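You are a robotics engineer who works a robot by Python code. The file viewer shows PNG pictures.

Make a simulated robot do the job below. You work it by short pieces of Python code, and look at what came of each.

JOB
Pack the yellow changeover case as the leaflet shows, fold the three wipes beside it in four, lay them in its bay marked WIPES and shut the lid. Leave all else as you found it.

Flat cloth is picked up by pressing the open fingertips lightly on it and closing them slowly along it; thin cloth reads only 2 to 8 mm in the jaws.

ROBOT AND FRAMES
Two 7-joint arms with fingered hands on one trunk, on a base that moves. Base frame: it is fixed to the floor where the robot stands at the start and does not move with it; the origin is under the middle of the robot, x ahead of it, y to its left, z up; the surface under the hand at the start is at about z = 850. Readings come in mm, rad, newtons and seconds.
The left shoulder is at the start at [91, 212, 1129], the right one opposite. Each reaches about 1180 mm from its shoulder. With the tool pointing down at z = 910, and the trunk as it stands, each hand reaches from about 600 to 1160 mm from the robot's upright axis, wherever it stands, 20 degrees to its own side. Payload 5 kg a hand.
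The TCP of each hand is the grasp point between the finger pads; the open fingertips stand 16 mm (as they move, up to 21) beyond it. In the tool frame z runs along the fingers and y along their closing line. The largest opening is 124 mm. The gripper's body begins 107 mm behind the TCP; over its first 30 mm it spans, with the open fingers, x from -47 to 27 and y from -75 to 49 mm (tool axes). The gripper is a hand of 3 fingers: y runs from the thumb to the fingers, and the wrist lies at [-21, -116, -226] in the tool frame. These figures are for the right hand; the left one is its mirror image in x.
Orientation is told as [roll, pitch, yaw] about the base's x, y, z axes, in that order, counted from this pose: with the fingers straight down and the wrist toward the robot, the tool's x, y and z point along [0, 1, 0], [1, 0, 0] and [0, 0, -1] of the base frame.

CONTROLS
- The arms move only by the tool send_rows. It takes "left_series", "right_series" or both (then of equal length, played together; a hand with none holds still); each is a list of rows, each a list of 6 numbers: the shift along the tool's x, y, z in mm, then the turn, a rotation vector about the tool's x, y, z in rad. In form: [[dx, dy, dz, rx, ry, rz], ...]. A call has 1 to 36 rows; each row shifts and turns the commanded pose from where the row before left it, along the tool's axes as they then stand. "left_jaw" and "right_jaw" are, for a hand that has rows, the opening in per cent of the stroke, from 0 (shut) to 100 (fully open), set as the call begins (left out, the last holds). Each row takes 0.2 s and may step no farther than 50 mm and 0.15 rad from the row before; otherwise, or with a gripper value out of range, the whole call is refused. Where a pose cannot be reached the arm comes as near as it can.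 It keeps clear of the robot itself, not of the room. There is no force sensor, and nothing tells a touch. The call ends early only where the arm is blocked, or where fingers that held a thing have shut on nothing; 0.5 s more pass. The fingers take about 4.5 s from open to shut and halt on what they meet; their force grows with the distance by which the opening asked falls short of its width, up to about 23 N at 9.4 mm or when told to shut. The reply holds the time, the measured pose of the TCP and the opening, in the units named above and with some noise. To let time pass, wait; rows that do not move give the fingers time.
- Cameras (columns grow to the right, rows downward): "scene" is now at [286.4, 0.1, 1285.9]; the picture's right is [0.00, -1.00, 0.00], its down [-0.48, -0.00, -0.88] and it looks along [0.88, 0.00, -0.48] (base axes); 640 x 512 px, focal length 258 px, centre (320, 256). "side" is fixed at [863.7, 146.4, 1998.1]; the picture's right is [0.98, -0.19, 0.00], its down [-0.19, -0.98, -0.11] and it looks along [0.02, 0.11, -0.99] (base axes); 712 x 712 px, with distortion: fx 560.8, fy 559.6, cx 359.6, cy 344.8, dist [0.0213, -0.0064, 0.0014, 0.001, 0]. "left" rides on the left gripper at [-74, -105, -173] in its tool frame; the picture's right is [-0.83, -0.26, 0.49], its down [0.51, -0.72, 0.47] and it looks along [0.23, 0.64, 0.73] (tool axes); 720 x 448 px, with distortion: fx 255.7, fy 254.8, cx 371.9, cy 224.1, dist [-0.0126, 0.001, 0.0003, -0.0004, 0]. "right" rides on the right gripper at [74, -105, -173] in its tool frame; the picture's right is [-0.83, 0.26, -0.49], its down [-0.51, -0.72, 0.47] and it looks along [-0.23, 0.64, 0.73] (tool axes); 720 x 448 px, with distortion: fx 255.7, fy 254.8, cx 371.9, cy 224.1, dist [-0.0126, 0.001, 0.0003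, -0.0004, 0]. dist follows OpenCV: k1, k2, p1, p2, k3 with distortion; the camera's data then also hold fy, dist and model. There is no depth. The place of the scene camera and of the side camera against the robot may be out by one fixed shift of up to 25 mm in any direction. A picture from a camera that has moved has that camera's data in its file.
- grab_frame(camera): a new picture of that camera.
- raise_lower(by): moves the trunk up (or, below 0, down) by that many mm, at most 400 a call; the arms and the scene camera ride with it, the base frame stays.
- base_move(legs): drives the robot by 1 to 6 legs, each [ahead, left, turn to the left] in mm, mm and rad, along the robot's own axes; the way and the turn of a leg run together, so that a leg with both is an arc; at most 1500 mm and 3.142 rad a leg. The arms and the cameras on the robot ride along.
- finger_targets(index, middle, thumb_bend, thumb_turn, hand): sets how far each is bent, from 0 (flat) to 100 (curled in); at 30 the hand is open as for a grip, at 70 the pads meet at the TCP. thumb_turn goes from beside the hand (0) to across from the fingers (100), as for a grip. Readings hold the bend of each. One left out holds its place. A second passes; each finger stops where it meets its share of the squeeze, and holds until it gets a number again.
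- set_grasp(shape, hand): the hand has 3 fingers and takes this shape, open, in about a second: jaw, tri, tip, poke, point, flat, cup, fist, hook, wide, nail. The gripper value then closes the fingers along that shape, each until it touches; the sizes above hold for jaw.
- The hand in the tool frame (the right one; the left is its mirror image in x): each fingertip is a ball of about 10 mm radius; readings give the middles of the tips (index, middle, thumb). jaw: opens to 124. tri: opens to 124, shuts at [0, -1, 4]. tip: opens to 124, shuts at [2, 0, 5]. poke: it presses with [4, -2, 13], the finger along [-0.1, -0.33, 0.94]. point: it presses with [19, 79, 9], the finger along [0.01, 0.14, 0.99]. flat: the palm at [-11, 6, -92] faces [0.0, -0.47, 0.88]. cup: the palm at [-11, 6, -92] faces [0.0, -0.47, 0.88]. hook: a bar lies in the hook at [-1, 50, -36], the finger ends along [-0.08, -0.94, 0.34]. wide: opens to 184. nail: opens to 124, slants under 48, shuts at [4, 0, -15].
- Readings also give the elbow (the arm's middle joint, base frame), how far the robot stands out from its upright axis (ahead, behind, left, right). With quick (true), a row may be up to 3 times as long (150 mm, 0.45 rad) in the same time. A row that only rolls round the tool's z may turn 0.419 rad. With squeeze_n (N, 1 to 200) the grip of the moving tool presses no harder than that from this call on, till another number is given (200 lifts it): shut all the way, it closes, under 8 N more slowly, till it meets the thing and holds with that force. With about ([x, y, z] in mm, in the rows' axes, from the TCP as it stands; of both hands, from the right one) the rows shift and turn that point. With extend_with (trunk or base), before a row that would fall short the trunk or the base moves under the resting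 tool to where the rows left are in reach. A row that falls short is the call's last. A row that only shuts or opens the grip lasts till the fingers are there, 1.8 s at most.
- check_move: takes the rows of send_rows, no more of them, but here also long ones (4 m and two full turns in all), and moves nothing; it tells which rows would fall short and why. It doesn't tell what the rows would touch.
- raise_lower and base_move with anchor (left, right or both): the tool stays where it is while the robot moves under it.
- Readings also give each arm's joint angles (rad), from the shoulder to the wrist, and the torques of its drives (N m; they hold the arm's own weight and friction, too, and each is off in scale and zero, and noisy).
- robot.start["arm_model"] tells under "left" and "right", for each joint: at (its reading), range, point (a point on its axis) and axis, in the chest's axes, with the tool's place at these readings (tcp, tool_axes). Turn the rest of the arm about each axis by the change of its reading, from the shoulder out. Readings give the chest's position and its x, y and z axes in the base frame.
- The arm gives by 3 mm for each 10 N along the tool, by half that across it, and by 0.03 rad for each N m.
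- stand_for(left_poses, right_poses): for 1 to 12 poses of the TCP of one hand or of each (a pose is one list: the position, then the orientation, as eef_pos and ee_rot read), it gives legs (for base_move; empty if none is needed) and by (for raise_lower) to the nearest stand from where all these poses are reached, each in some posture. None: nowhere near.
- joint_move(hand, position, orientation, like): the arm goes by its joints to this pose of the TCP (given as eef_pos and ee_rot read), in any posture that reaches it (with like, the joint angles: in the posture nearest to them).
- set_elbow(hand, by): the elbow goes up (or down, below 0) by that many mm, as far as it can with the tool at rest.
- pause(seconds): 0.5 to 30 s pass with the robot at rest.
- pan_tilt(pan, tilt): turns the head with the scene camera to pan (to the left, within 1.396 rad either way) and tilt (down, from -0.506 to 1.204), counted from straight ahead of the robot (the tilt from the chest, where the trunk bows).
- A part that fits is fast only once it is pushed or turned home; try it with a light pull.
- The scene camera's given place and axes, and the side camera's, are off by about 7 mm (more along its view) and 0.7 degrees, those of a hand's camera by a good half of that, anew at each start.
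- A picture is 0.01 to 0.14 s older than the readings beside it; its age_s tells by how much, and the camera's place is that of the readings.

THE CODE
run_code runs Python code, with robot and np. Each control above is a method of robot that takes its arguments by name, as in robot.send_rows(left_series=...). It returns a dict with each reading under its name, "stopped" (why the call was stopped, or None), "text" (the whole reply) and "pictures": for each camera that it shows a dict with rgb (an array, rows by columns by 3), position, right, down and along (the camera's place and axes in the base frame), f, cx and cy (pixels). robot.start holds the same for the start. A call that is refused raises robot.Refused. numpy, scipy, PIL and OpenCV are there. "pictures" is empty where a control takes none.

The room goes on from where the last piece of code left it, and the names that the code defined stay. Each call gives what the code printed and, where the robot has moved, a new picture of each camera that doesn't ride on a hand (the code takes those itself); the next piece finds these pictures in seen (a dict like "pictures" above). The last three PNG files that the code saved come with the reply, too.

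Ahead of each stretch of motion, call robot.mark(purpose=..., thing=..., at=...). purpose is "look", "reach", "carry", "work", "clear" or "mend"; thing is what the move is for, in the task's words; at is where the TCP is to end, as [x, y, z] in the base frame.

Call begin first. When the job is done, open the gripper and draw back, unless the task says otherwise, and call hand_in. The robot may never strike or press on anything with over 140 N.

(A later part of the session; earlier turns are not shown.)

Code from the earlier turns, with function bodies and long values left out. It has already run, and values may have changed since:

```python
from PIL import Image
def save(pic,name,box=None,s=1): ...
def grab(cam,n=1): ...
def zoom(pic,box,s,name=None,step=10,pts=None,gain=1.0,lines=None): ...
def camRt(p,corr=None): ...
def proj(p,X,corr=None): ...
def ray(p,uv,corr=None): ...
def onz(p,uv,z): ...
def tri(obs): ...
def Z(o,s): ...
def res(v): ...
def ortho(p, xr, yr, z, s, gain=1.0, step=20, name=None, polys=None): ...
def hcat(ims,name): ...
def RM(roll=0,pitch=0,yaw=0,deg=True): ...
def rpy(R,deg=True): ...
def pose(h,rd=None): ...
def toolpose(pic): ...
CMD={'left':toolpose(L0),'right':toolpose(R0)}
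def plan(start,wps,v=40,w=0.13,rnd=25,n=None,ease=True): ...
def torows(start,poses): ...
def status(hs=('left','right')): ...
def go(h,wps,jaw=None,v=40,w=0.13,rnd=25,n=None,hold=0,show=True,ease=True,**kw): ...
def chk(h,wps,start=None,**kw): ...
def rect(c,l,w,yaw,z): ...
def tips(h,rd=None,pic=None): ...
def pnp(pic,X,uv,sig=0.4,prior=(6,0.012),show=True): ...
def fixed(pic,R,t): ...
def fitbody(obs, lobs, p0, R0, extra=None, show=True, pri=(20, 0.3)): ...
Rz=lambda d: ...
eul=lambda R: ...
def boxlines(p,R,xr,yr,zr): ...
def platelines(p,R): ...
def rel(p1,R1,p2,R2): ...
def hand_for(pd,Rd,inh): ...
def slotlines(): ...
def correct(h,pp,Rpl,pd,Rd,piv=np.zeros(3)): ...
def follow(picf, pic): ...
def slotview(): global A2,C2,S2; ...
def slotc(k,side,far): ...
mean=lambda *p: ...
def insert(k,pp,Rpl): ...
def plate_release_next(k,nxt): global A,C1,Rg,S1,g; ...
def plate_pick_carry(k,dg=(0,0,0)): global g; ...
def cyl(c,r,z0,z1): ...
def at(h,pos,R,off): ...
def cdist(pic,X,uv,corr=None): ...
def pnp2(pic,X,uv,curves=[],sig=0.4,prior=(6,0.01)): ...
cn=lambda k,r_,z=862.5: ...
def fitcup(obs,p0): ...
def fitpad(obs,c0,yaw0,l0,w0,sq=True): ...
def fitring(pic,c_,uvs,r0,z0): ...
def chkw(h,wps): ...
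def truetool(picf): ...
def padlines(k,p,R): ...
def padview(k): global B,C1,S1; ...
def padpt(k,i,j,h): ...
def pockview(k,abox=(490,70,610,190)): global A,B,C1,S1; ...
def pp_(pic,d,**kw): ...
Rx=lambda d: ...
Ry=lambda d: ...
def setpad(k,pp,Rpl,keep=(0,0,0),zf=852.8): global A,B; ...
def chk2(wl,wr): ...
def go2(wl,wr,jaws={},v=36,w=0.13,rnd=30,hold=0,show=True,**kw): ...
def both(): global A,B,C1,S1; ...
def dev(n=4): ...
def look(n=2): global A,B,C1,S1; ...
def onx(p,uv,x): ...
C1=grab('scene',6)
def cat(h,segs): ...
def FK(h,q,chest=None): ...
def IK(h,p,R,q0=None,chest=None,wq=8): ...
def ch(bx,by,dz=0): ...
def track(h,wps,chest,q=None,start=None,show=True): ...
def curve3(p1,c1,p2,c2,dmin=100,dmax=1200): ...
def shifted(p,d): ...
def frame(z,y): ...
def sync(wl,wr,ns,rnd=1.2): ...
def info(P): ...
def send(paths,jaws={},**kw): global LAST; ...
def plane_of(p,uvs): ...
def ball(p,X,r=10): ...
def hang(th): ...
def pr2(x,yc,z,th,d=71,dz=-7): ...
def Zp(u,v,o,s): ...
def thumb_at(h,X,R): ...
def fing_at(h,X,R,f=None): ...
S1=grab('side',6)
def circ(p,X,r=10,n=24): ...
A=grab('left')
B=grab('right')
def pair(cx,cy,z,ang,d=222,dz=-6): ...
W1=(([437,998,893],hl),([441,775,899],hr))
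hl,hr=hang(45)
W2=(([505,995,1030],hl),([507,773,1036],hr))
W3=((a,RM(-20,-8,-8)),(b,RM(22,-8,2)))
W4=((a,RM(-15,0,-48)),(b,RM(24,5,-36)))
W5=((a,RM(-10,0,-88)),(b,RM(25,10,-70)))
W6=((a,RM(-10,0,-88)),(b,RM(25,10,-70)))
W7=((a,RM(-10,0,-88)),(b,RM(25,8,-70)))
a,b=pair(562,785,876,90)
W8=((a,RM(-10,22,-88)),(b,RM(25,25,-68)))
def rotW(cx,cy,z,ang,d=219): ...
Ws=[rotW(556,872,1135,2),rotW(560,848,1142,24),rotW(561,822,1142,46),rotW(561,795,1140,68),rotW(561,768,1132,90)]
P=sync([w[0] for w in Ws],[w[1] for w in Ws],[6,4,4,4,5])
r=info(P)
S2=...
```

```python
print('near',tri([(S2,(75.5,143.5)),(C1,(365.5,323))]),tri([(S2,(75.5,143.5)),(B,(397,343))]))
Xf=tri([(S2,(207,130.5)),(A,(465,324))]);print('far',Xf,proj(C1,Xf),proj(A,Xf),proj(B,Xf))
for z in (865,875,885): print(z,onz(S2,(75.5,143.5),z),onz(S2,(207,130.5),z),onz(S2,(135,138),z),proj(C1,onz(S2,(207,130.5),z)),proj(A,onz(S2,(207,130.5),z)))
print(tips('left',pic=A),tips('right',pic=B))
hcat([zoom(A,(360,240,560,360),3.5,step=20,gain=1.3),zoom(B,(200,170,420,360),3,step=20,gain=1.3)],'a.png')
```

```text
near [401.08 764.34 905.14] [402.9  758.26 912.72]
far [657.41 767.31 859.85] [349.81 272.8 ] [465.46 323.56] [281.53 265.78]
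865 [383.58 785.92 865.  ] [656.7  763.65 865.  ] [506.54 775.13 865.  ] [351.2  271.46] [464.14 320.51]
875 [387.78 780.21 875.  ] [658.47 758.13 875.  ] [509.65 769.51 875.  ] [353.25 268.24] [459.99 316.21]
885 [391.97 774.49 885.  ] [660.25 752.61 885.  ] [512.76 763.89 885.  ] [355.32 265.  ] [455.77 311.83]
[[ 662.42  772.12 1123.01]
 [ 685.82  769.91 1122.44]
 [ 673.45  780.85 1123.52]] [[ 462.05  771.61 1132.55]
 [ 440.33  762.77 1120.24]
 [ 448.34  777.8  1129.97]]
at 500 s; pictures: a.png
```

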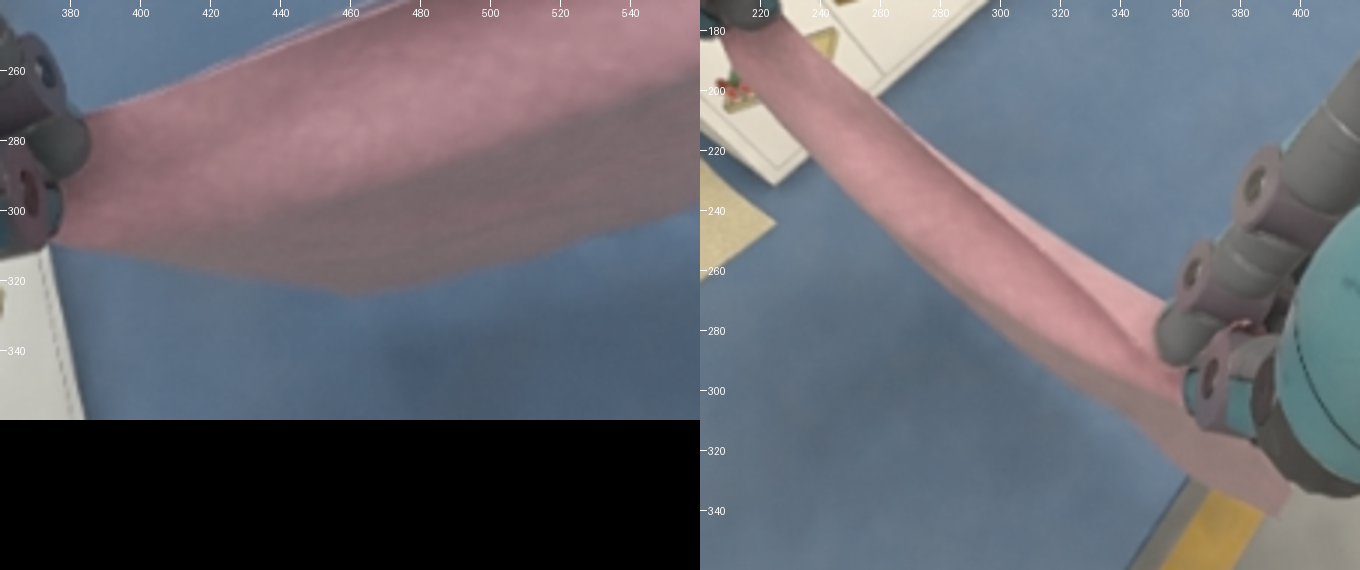

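```python
RfL=RM(2,0,-84);RfR=RM(25,12,-68)
wl=[([662,754,1128],RfL)];wr=[([445,754,1096],RfR)]
P=sync(wl,wr,[4]);r=info(P)
track('left',wl+[([662,885,992],RfL)],None);track('right',wr+[([445,885,960],RfR)],None)
if 'every row' in r['text']:
    send(P);status()
    look(2);S2=shifted(S1,[0,-11,0])
    hcat([zoom(A,(360,140,720,360),2,step=20,gain=1.3),zoom(B,(200,140,440,380),2.5,step=20,gain=1.3)],'a.png')
    i1=zoom(C1,(300,150,440,350),4,step=20);i2=zoom(S1,(20,20,240,220),4,step=20);hcat([i1,i2],'c.png')
```

```text
left 7 max step 3.7 mm 0.000 rad
right 7 max step 8.7 mm 0.011 rad
dist [218, 218, 218, 218, 218, 219, 219]
every row is in reach
left [ 662  754 1128] err 0.0 q [2.19, 0.05, -0.87, 0.78, 1.5, -1.58, -0.75] elbow [ 319. 1072. 1162.] wrist [ 663.  871. 1354.]
left [662 885 992] err 0.0 q [1.95, 0.31, -0.86, 1.05, 1.5, -1.54, -0.82] elbow [ 299. 1192. 1052.] wrist [ 663. 1002. 1218.]
right [ 445  754 1096] err 0.0 q [2.52, 0.74, -1.56, 2.1, 1.36, -1.82, 2.65] elbow [ 190.  355. 1262.] wrist [ 311.  778. 1311.]
right [445 885 960] err 0.0 q [2.36, 0.46, -1.67, 2.05, 1.21, -1.77, 2.91] elbow [ 274.  469. 1209.] wrist [ 311.  909. 1175.]
left pos [ 661.6  753.8 1128. ] rpy [  1.89   0.06 -83.82] cmd [ 662.  754. 1128.] [  2.   0. -84.] open 0.0 tips [[-8.4, -4.4, 2.1], [14.6, 0.3, 3.4], [3.5, -11.9, 2.0]] elbow [317.9, 1072.1, 1161.9]
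right pos [ 446.   753.6 1096.5] rpy [ 25.1   11.8  -68.12] cmd [ 445.  754. 1096.] [ 25.  12. -68.] open 0.0 tips [[7.9, 1.3, 4.5], [-16.4, 3.6, 5.5], [-5.3, -8.2, 1.8]] elbow [190.1, 355.0, 1262.0]
t 501.7 stopped None chest [-177.4, 864.5, 1140.0]
at 502 s; pictures: scene, side, a.png, c.png
```

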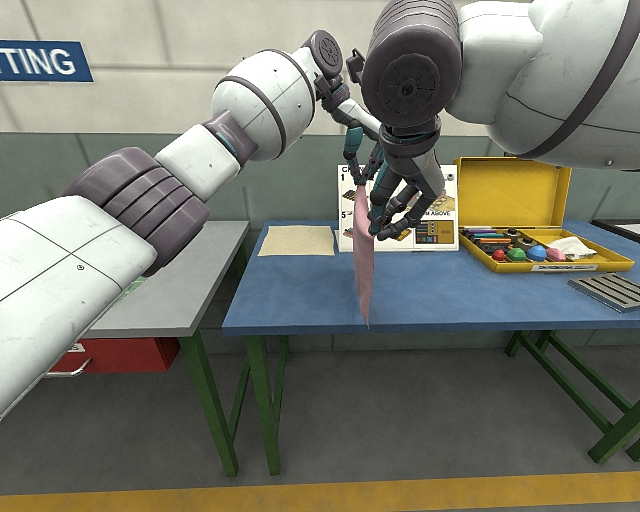

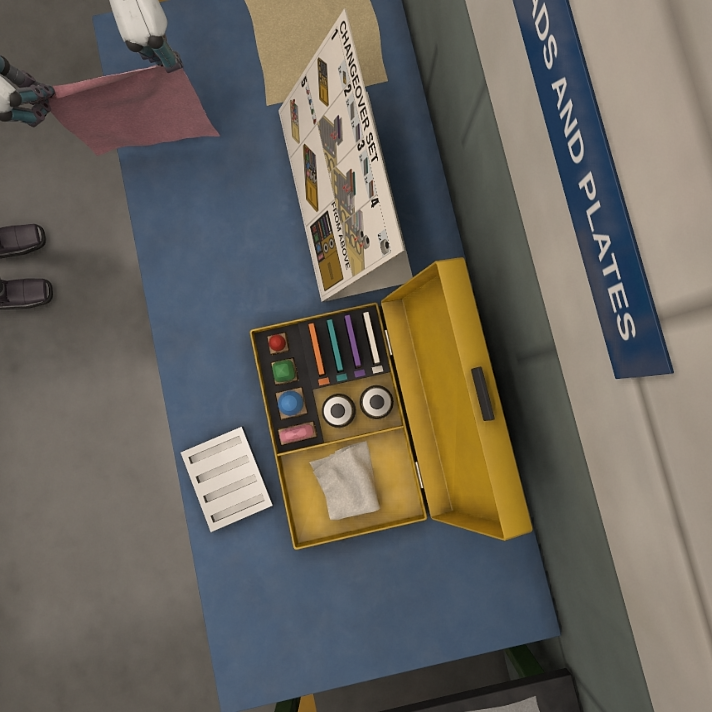

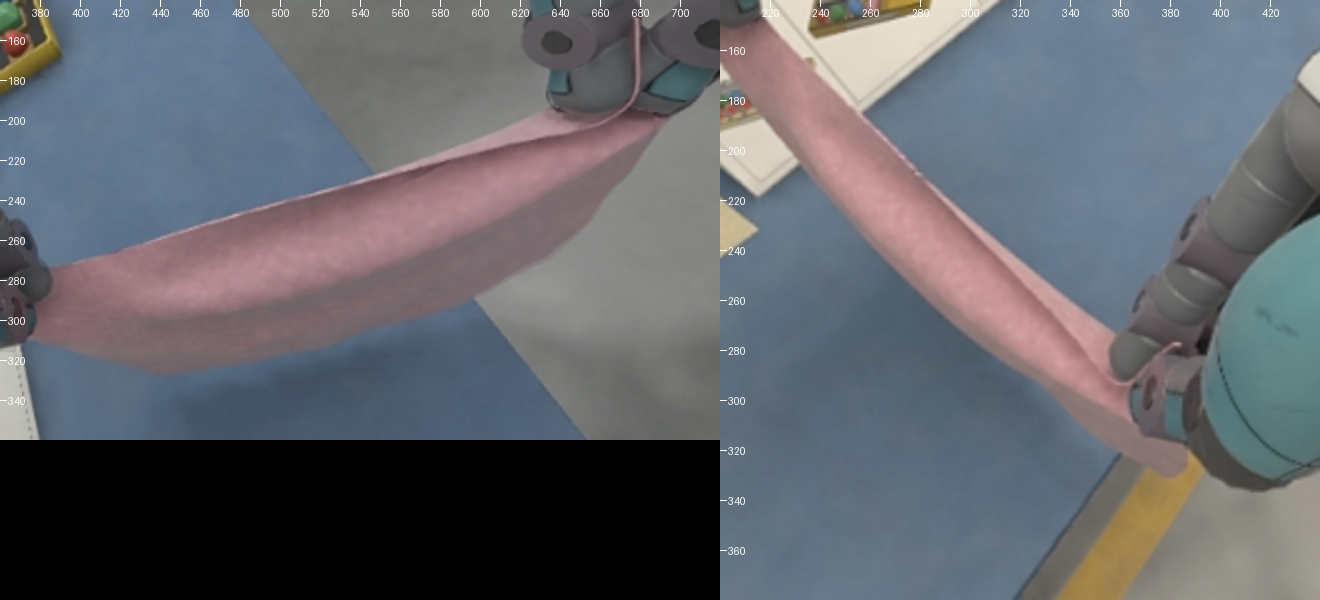

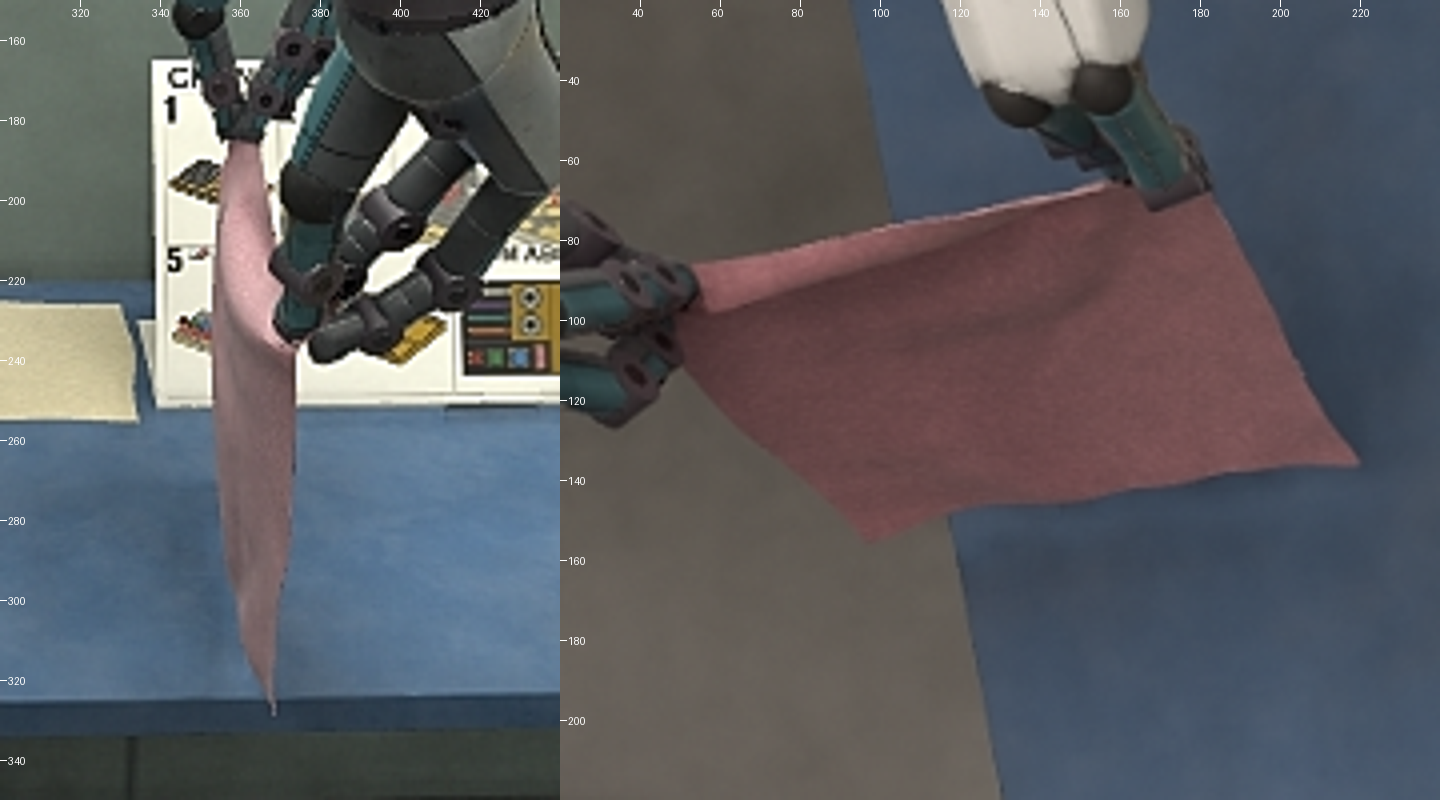

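```python
print('near',tri([(S2,(97,155.5)),(C1,(368.5,329))]),tri([(S2,(97,155.5)),(B,(384,331))]))
Xf=tri([(S2,(220,135.7)),(A,(443,327))]);print('far',Xf,proj(C1,Xf))
for z in (862,870): print(z,[onz(S2,u,z).round(0) for u in [(97,155.5),(125,146.5),(150,144.5),(190,138),(220,135.7)]])
print(tips('left',pic=A),tips('right',pic=B))
```

```text
near [424.36 751.4  866.69] [422.41 747.17 870.07]
far [682.48 748.16 864.59] [355.38 267.05]
862 [array([422., 754., 862.]), array([482., 762., 862.]), array([534., 757., 862.]), array([618., 756., 862.]), array([681., 749., 862.])]
870 [array([425., 749., 870.]), array([485., 758., 870.]), array([536., 753., 870.]), array([620., 751., 870.]), array([682., 745., 870.])]
[[ 653.12  758.27 1125.04]
 [ 676.52  756.06 1124.44]
 [ 664.14  767.   1125.55]] [[ 454.26  756.74 1095.07]
 [ 434.21  748.71 1083.66]
 [ 438.39  761.05 1093.98]]
at 502 s; pictures: none, as the robot has not moved
```

```python
robot.mark(purpose='work',thing='pink wipe, first fold',at=[561,884,980])
wl=[([670,764,1114],RfL),([670,884,998],RfL)];wr=[([453,764,1082],RfR),([453,884,966],RfR)]
P=sync(wl,wr,[2,8]);r=info(P)
if 'every row' in r['text']:
    send(P);status()
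    look(2);S2=shifted(S1,[0,-11,0])
    i1=ortho(A,(400,740),(720,940),848,2.8);i2=ortho(B,(400,740),(720,940),850,2.8);hcat([i1,i2],'a.png')
    i1=ortho(C1,(400,740),(720,940),849,2.8);i2=ortho(S2,(400,740),(720,940),849,2.8);hcat([i1,i2],'c.png')
    zoom(C1,(270,230,400,350),7,'b.png',step=20)
```

```text
left 13 max step 20.9 mm 0.000 rad
right 13 max step 20.9 mm 0.000 rad
dist [219, 219, 219, 219, 219, 219, 219, 219, 219, 219, 219, 219, 219]
every row is in reach
left pos [669.9 884.7 998.1] rpy [  1.78   0.   -83.82] cmd [670. 884. 998.] [  2.   0. -84.] open 0.0 tips [[-8.4, -4.4, 2.1], [14.6, 0.3, 3.4], [3.5, -11.9, 2.0]] elbow [302.0, 1183.9, 1060.9]
right pos [454.1 882.8 967.1] rpy [ 25.1   11.69 -68.07] cmd [453. 884. 966.] [ 25.  12. -68.] open 0.0 tips [[7.9, 1.3, 4.5], [-16.4, 3.6, 5.5], [-5.3, -8.2, 1.8]] elbow [273.0, 468.9, 1212.0]
t 505.2 stopped None chest [-177.5, 864.5, 1139.3]
at 506 s; pictures: scene, side, a.png, c.png, b.png
```

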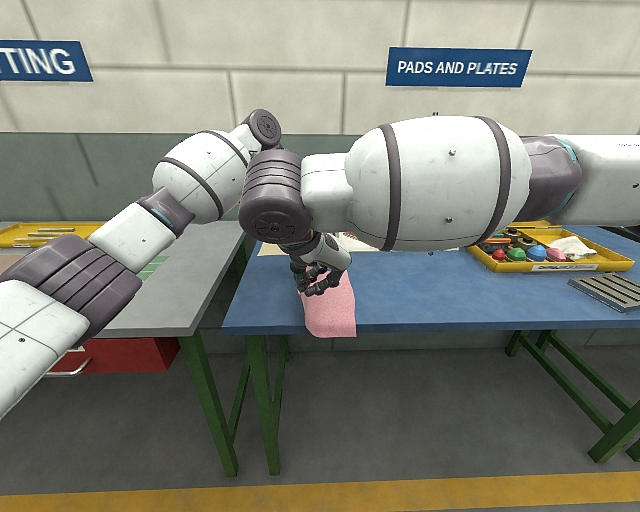

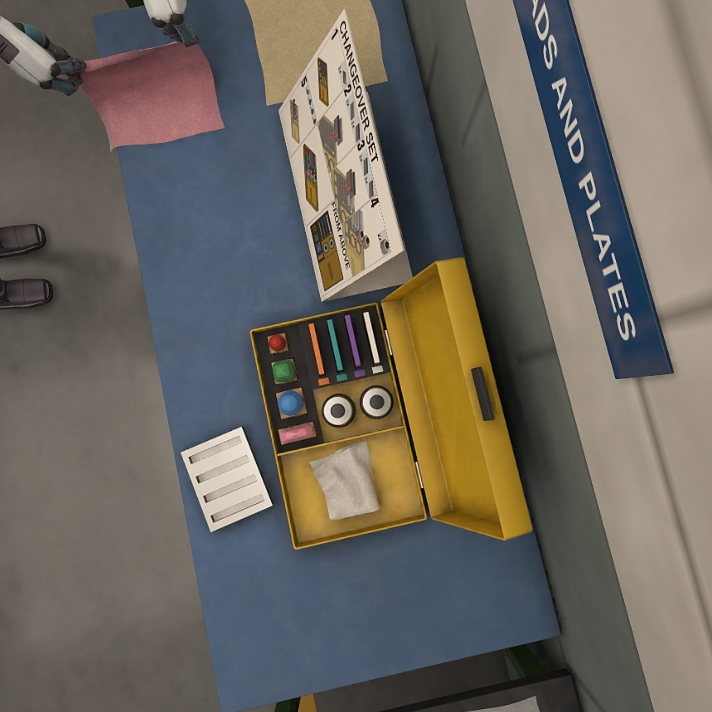

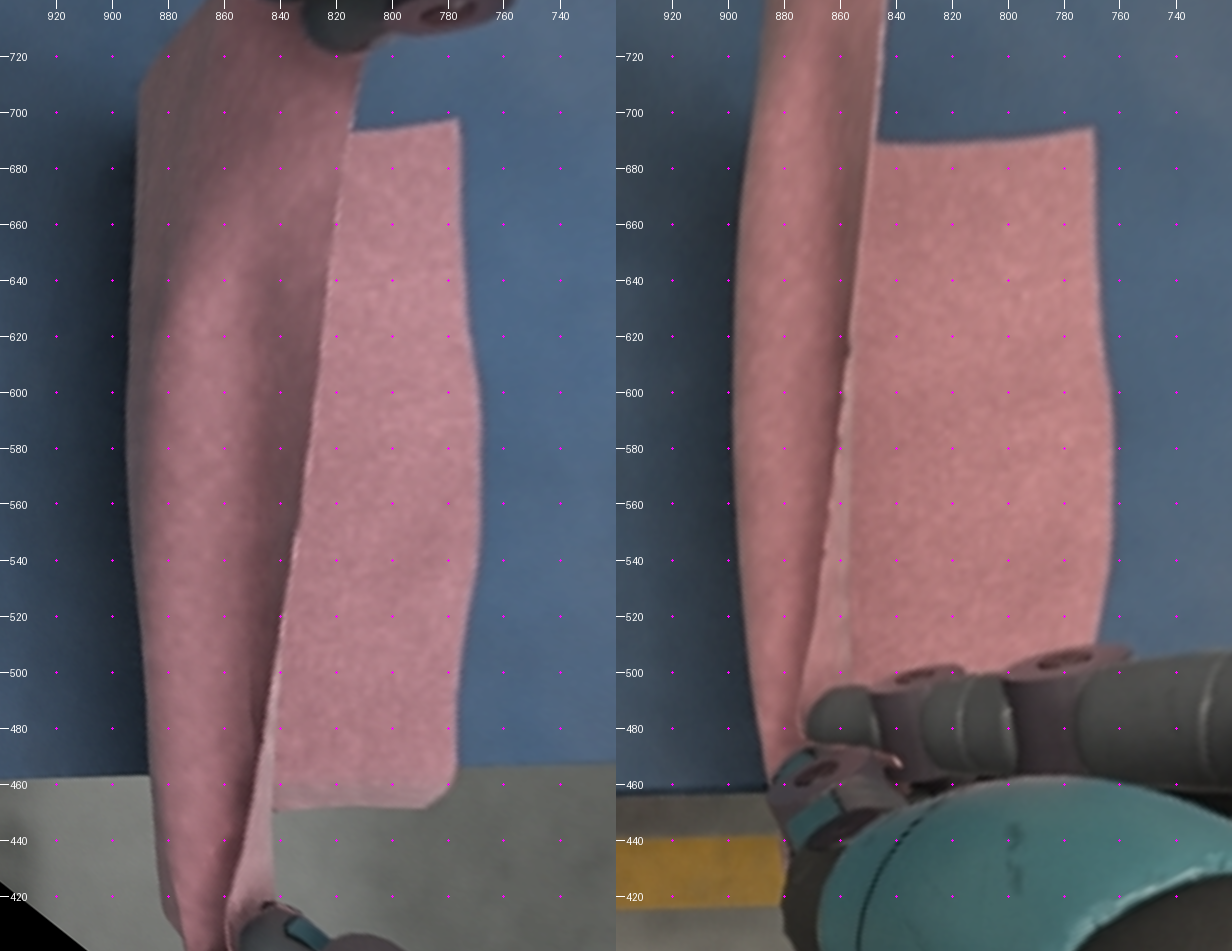

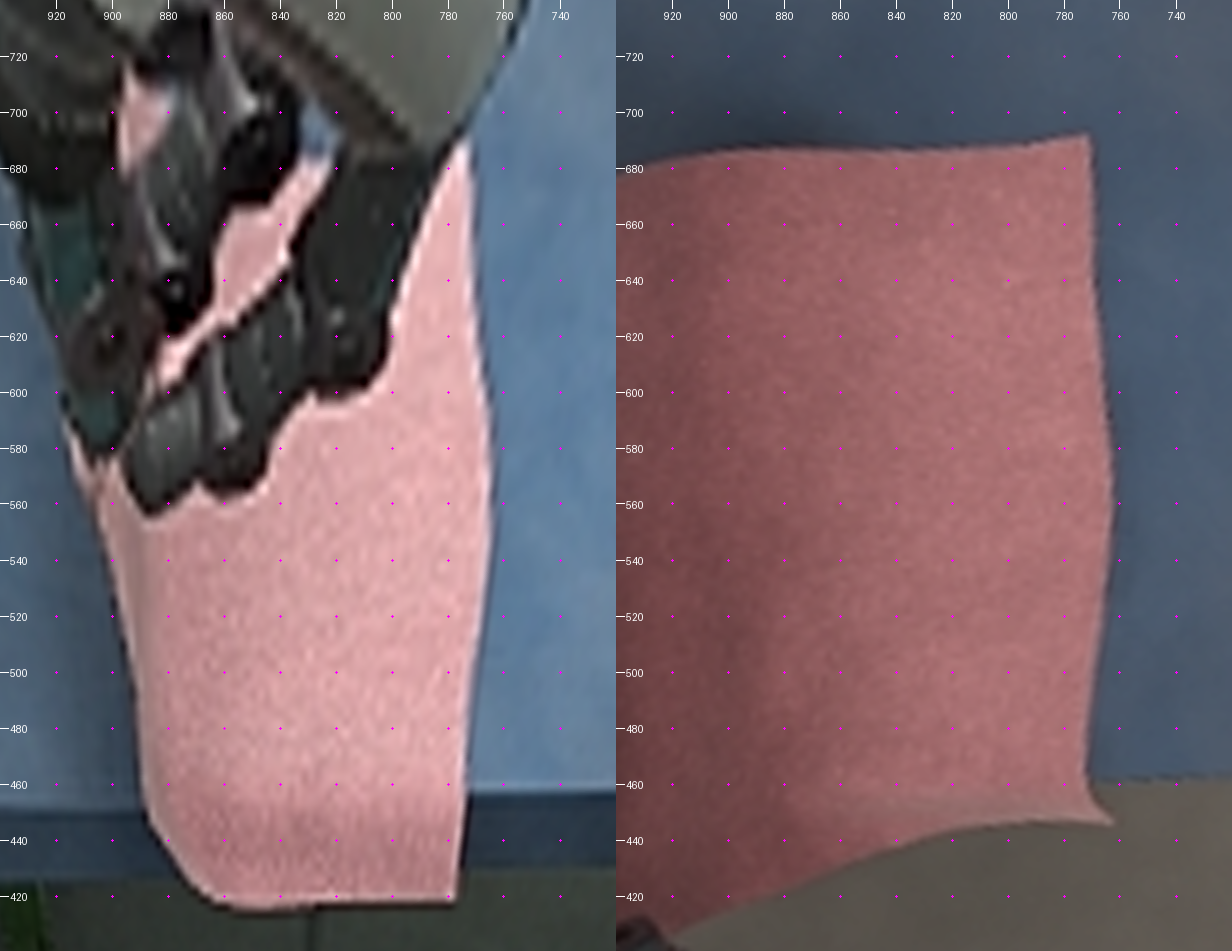

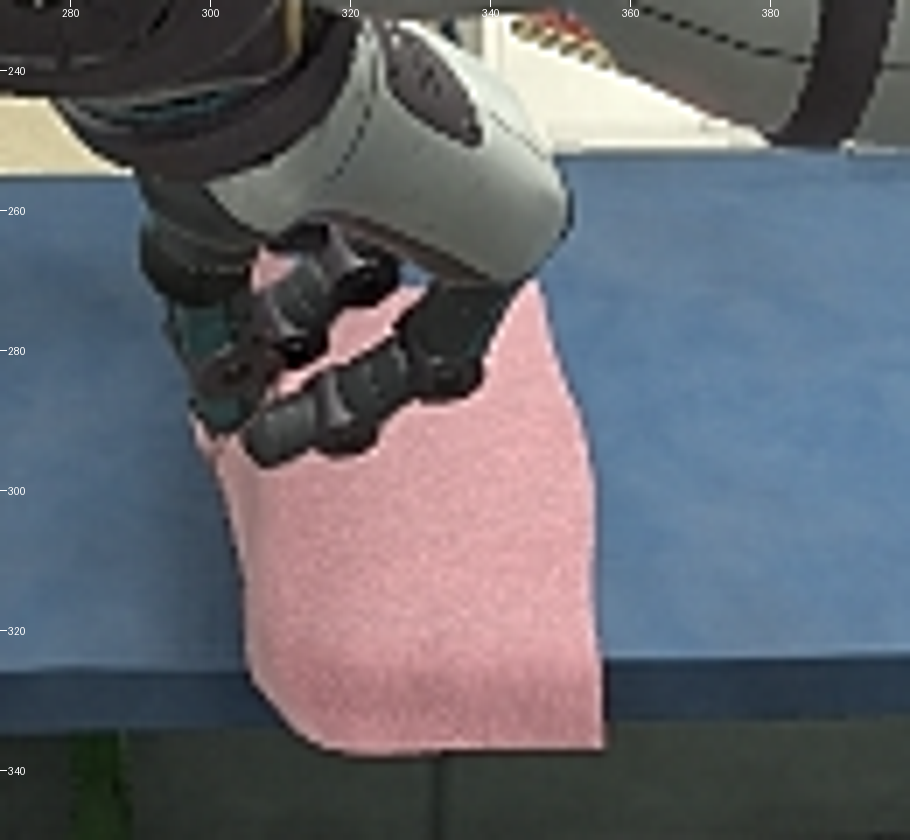

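```python
robot.mark(purpose='work',thing='pink wipe, first fold',at=[561,786,877])
wl=[([670,826,956],RM(2,12,-85)),([670,774,879],RM(2,27,-86))];wr=[([453,842,930],RM(25,20,-68)),([453,798,877],RM(25,28,-68))]
P=sync(wl,wr,[4,5]);r=info(P);track('right',wr,None);track('left',wl,None)
if 'every row' in r['text']:
    send(P);status()
    look(2);S2=shifted(S1,[0,-11,0])
    print(tips('left',pic=A),tips('right',pic=B))
    i1=ortho(A,(400,740),(720,940),852,2.8);i2=ortho(B,(400,740),(720,940),854,2.8);hcat([i1,i2],'a.png')
    i1=ortho(C1,(400,740),(720,940),852,2.8);i2=ortho(S2,(400,740),(720,940),852,2.8);hcat([i1,i2],'c.png')
    hcat([Image.fromarray(A['rgb']),Image.fromarray(B['rgb'])],'b.png')
```

```text
left 12 max step 17.6 mm 0.050 rad
right 12 max step 13.1 mm 0.033 rad
dist [219, 219, 219, 219, 219, 218, 218, 218, 218, 218, 218, 218]
every row is in reach
right [453 842 930] err 0.0 q [2.29, 0.62, -1.65, 2.08, 1.19, -1.64, 2.86] elbow [ 245.  404. 1177.] wrist [ 331.  838. 1153.]
right [453 798 877] err 0.0 q [2.2, 0.77, -1.66, 2.11, 1.16, -1.46, 2.8] elbow [ 206.  345. 1136.] wrist [ 343.  765. 1104.]
left [670 826 956] err 0.0 q [2.02, 0.15, -0.99, 0.9, 1.39, -1.58, -0.82] elbow [ 315. 1116. 1077.] wrist [ 678.  893. 1201.]
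left [670 774 879] err 0.0 q [2.04, -0.06, -1.15, 0.65, 1.27, -1.58, -0.86] elbow [ 314. 1014. 1083.] wrist [ 683.  775. 1133.]
left pos [669.9 773.7 879. ] rpy [  1.72  26.81 -86.12] cmd [670. 774. 879.] [  2.  27. -86.] open 0.0 tips [[-8.4, -4.4, 2.1], [14.6, 0.3, 3.4], [3.5, -11.9, 2.0]] elbow [313.8, 1015.9, 1091.9]
right pos [454.3 796.6 877.2] rpy [ 25.21  27.5  -68.18] cmd [453. 798. 877.] [ 25.  28. -68.] open 0.0 tips [[7.4, 2.1, 4.0], [-16.4, 3.6, 5.5], [-5.3, -8.2, 1.8]] elbow [206.0, 345.0, 1135.1]
t 508.5 stopped None chest [-177.6, 864.6, 1140.4]
[[661.91 779.49 878.69]
 [685.15 777.19 875.95]
 [673.33 786.78 882.47]] [[462.25 799.44 875.95]
 [441.36 795.36 865.09]
 [446.73 804.73 877.72]]
at 508 s; pictures: scene, side, a.png, c.png, b.png
```

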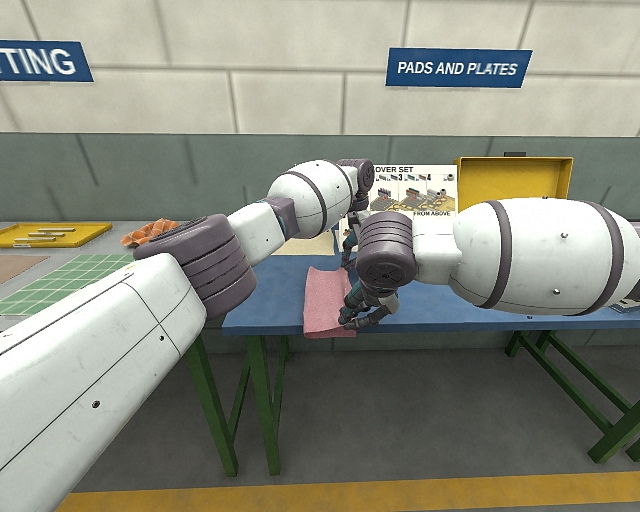

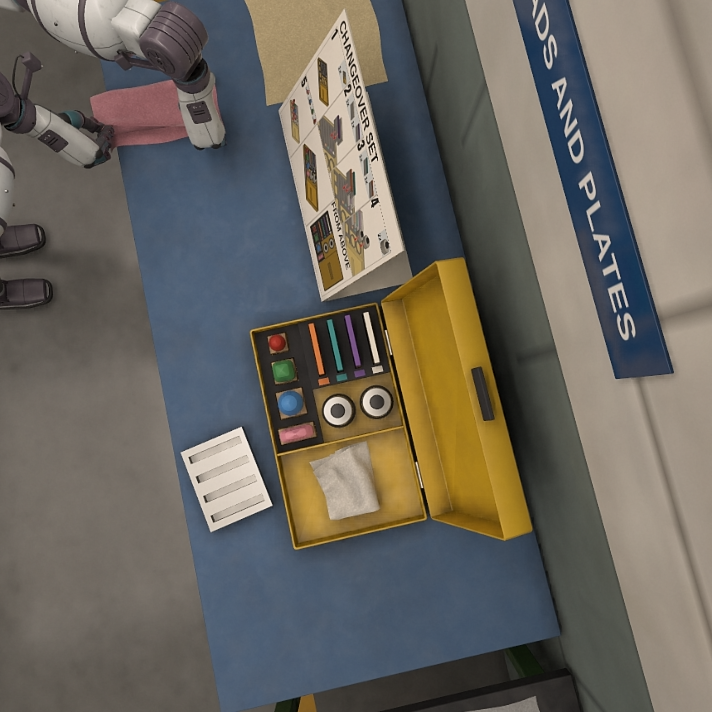

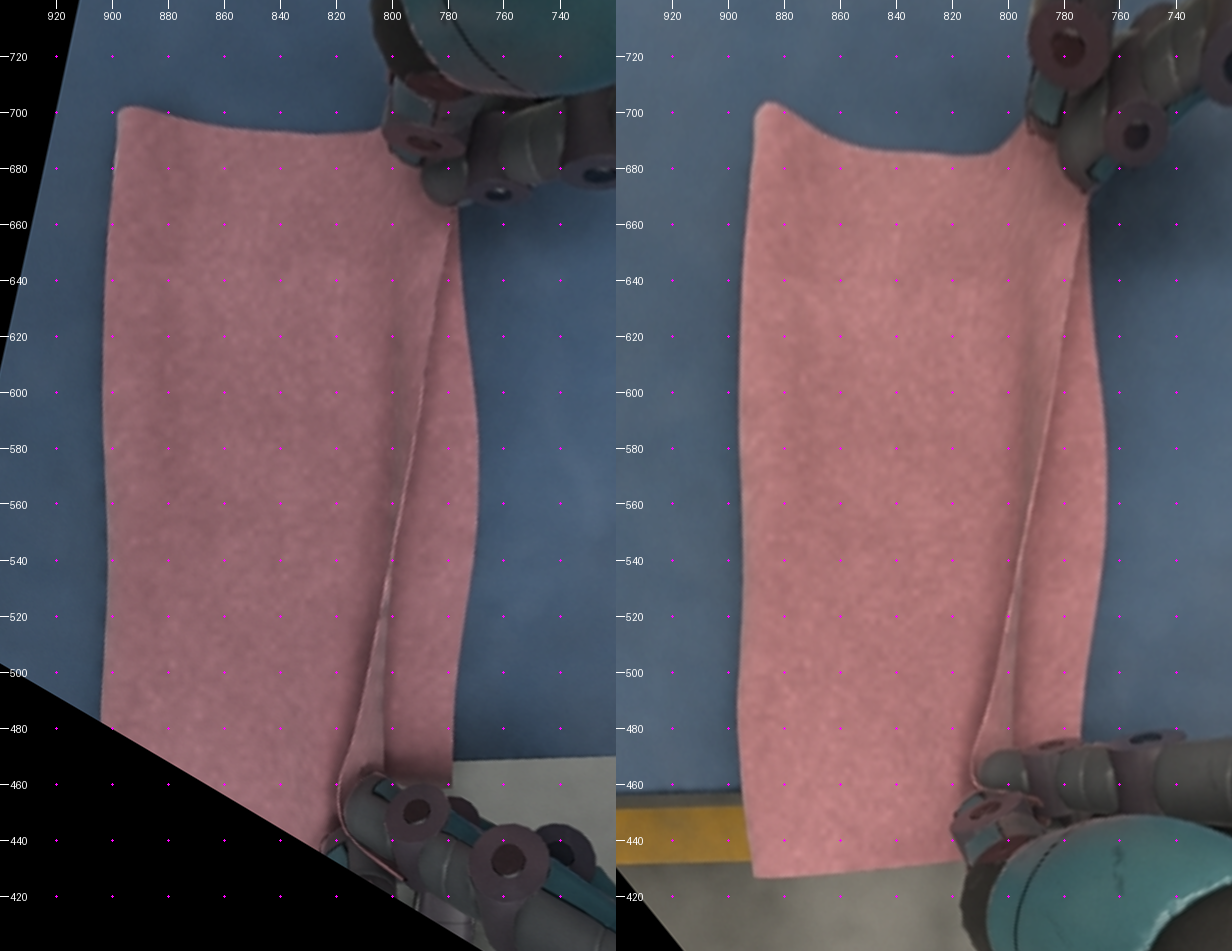

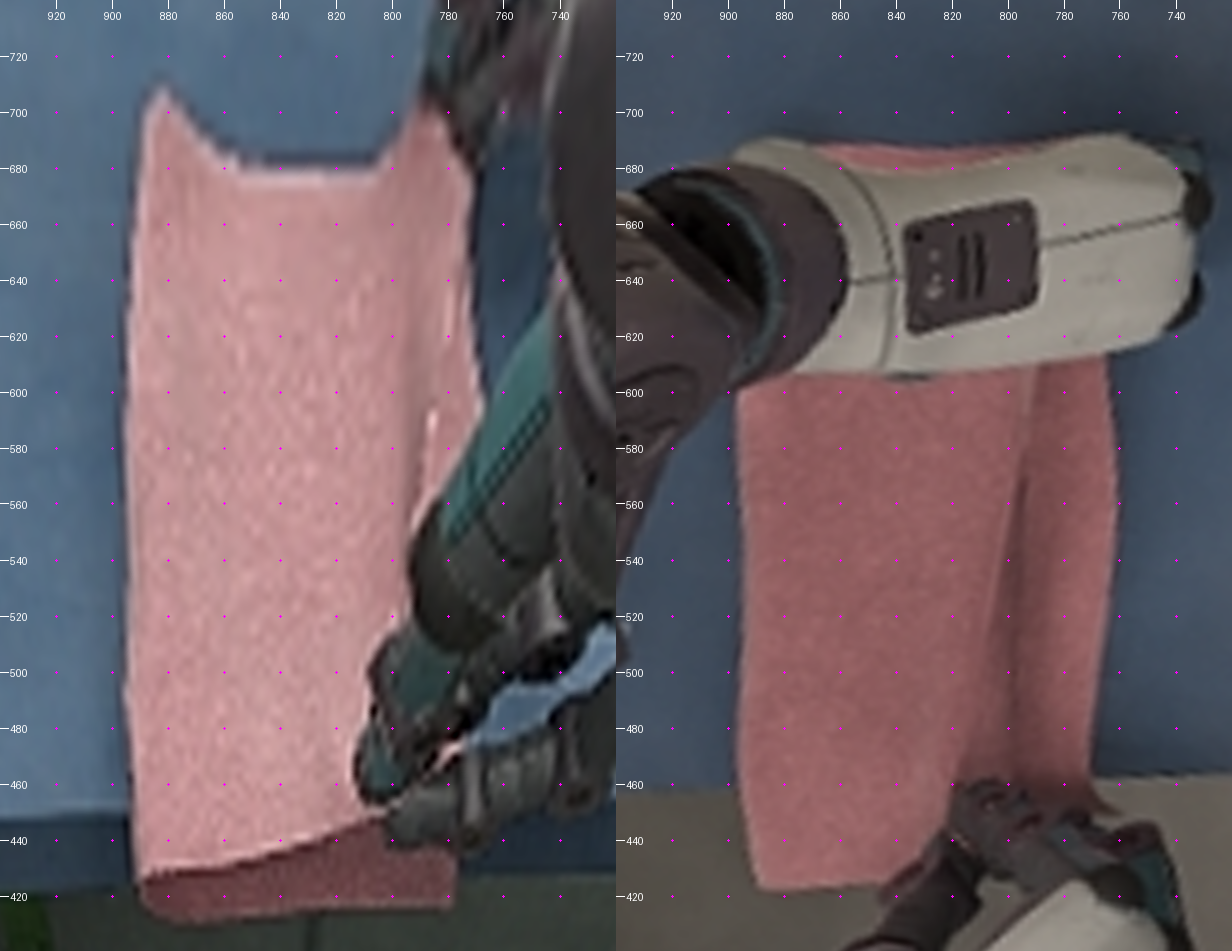

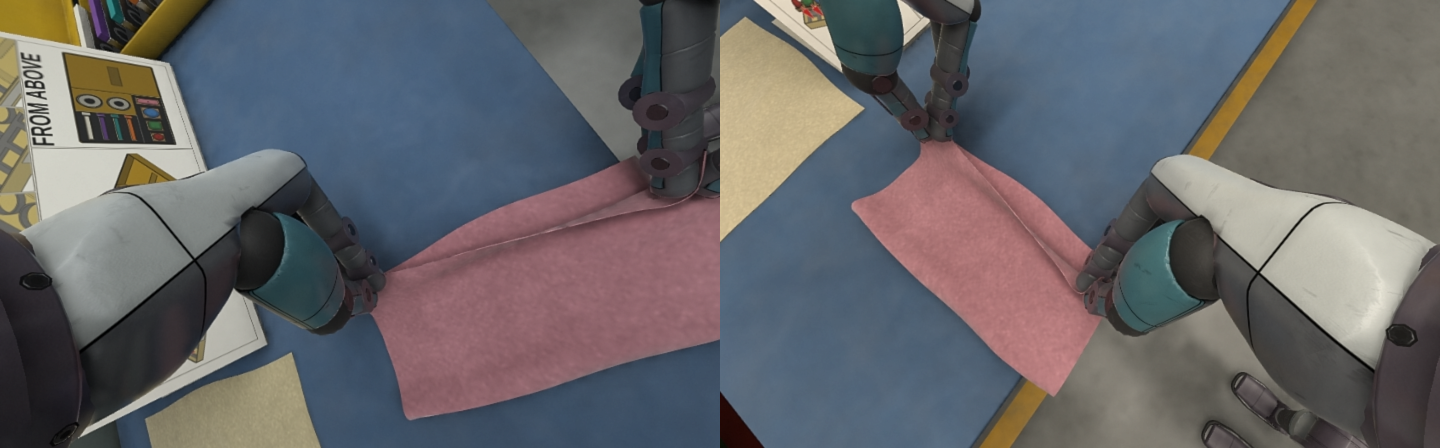

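```python
robot.mark(purpose='clear',thing='pink wipe',at=[530,770,940])
wl=[([670,756,882],RM(2,27,-86)),([666,748,905],RM(2,22,-84)),([630,810,975],RM(0,0,-65))]
wr=[([455,764,876],RM(25,28,-68)),([452,745,892],RM(24,22,-62)),([440,745,940],RM(14,-5,-25))]
P=sync(wl,wr,[4,2,6]);
for h in P: P[h]=[CMD[h]]*4+P[h]
r=info(P)
if 'every row' in r['text']:
    send(P,{'left':26,'right':24});status()
    look(2);S2=shifted(S1,[0,-11,0])
    i1=ortho(A,(400,740),(720,940),852,2.8);i2=ortho(B,(400,740),(720,940),854,2.8);hcat([i1,i2],'a.png')
    i1=ortho(C1,(400,740),(720,940),852,2.8);i2=ortho(S2,(400,740),(720,940),852,2.8);hcat([i1,i2],'c.png')
    hcat([Image.fromarray(A['rgb']),Image.fromarray(B['rgb'])],'b.png')
```

```text
left 19 max step 15.9 mm 0.081 rad
right 19 max step 10.6 mm 0.132 rad
dist [218, 218, 218, 218, 218, 217, 216, 216, 215, 214, 214, 212, 209, 207, 205, 204, 203, 203, 203]
every row is in reach
left pos [630.8 809.5 976. ] rpy [ -0.11   0.11 -64.8 ] cmd [630. 810. 975.] [  0.   0. -65.] open 32.1 tips [[-7.9, 26.0, 4.7], [15.7, 25.6, 5.2], [0.0, -27.1, 3.6]] elbow [295.0, 1222.0, 1088.0]
right pos [440.  744.3 940.6] rpy [ 13.69  -4.98 -24.92] cmd [440. 745. 940.] [ 14.  -5. -25.] open 31.0 tips [[9.3, 25.3, 4.3], [-15.0, 24.3, 5.2], [-0.1, -26.0, 3.6]] elbow [166.9, 309.8, 1198.1]
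t 513.6 stopped None chest [-177.5, 864.4, 1139.4]
at 514 s; pictures: scene, side, a.png, c.png, b.png
```

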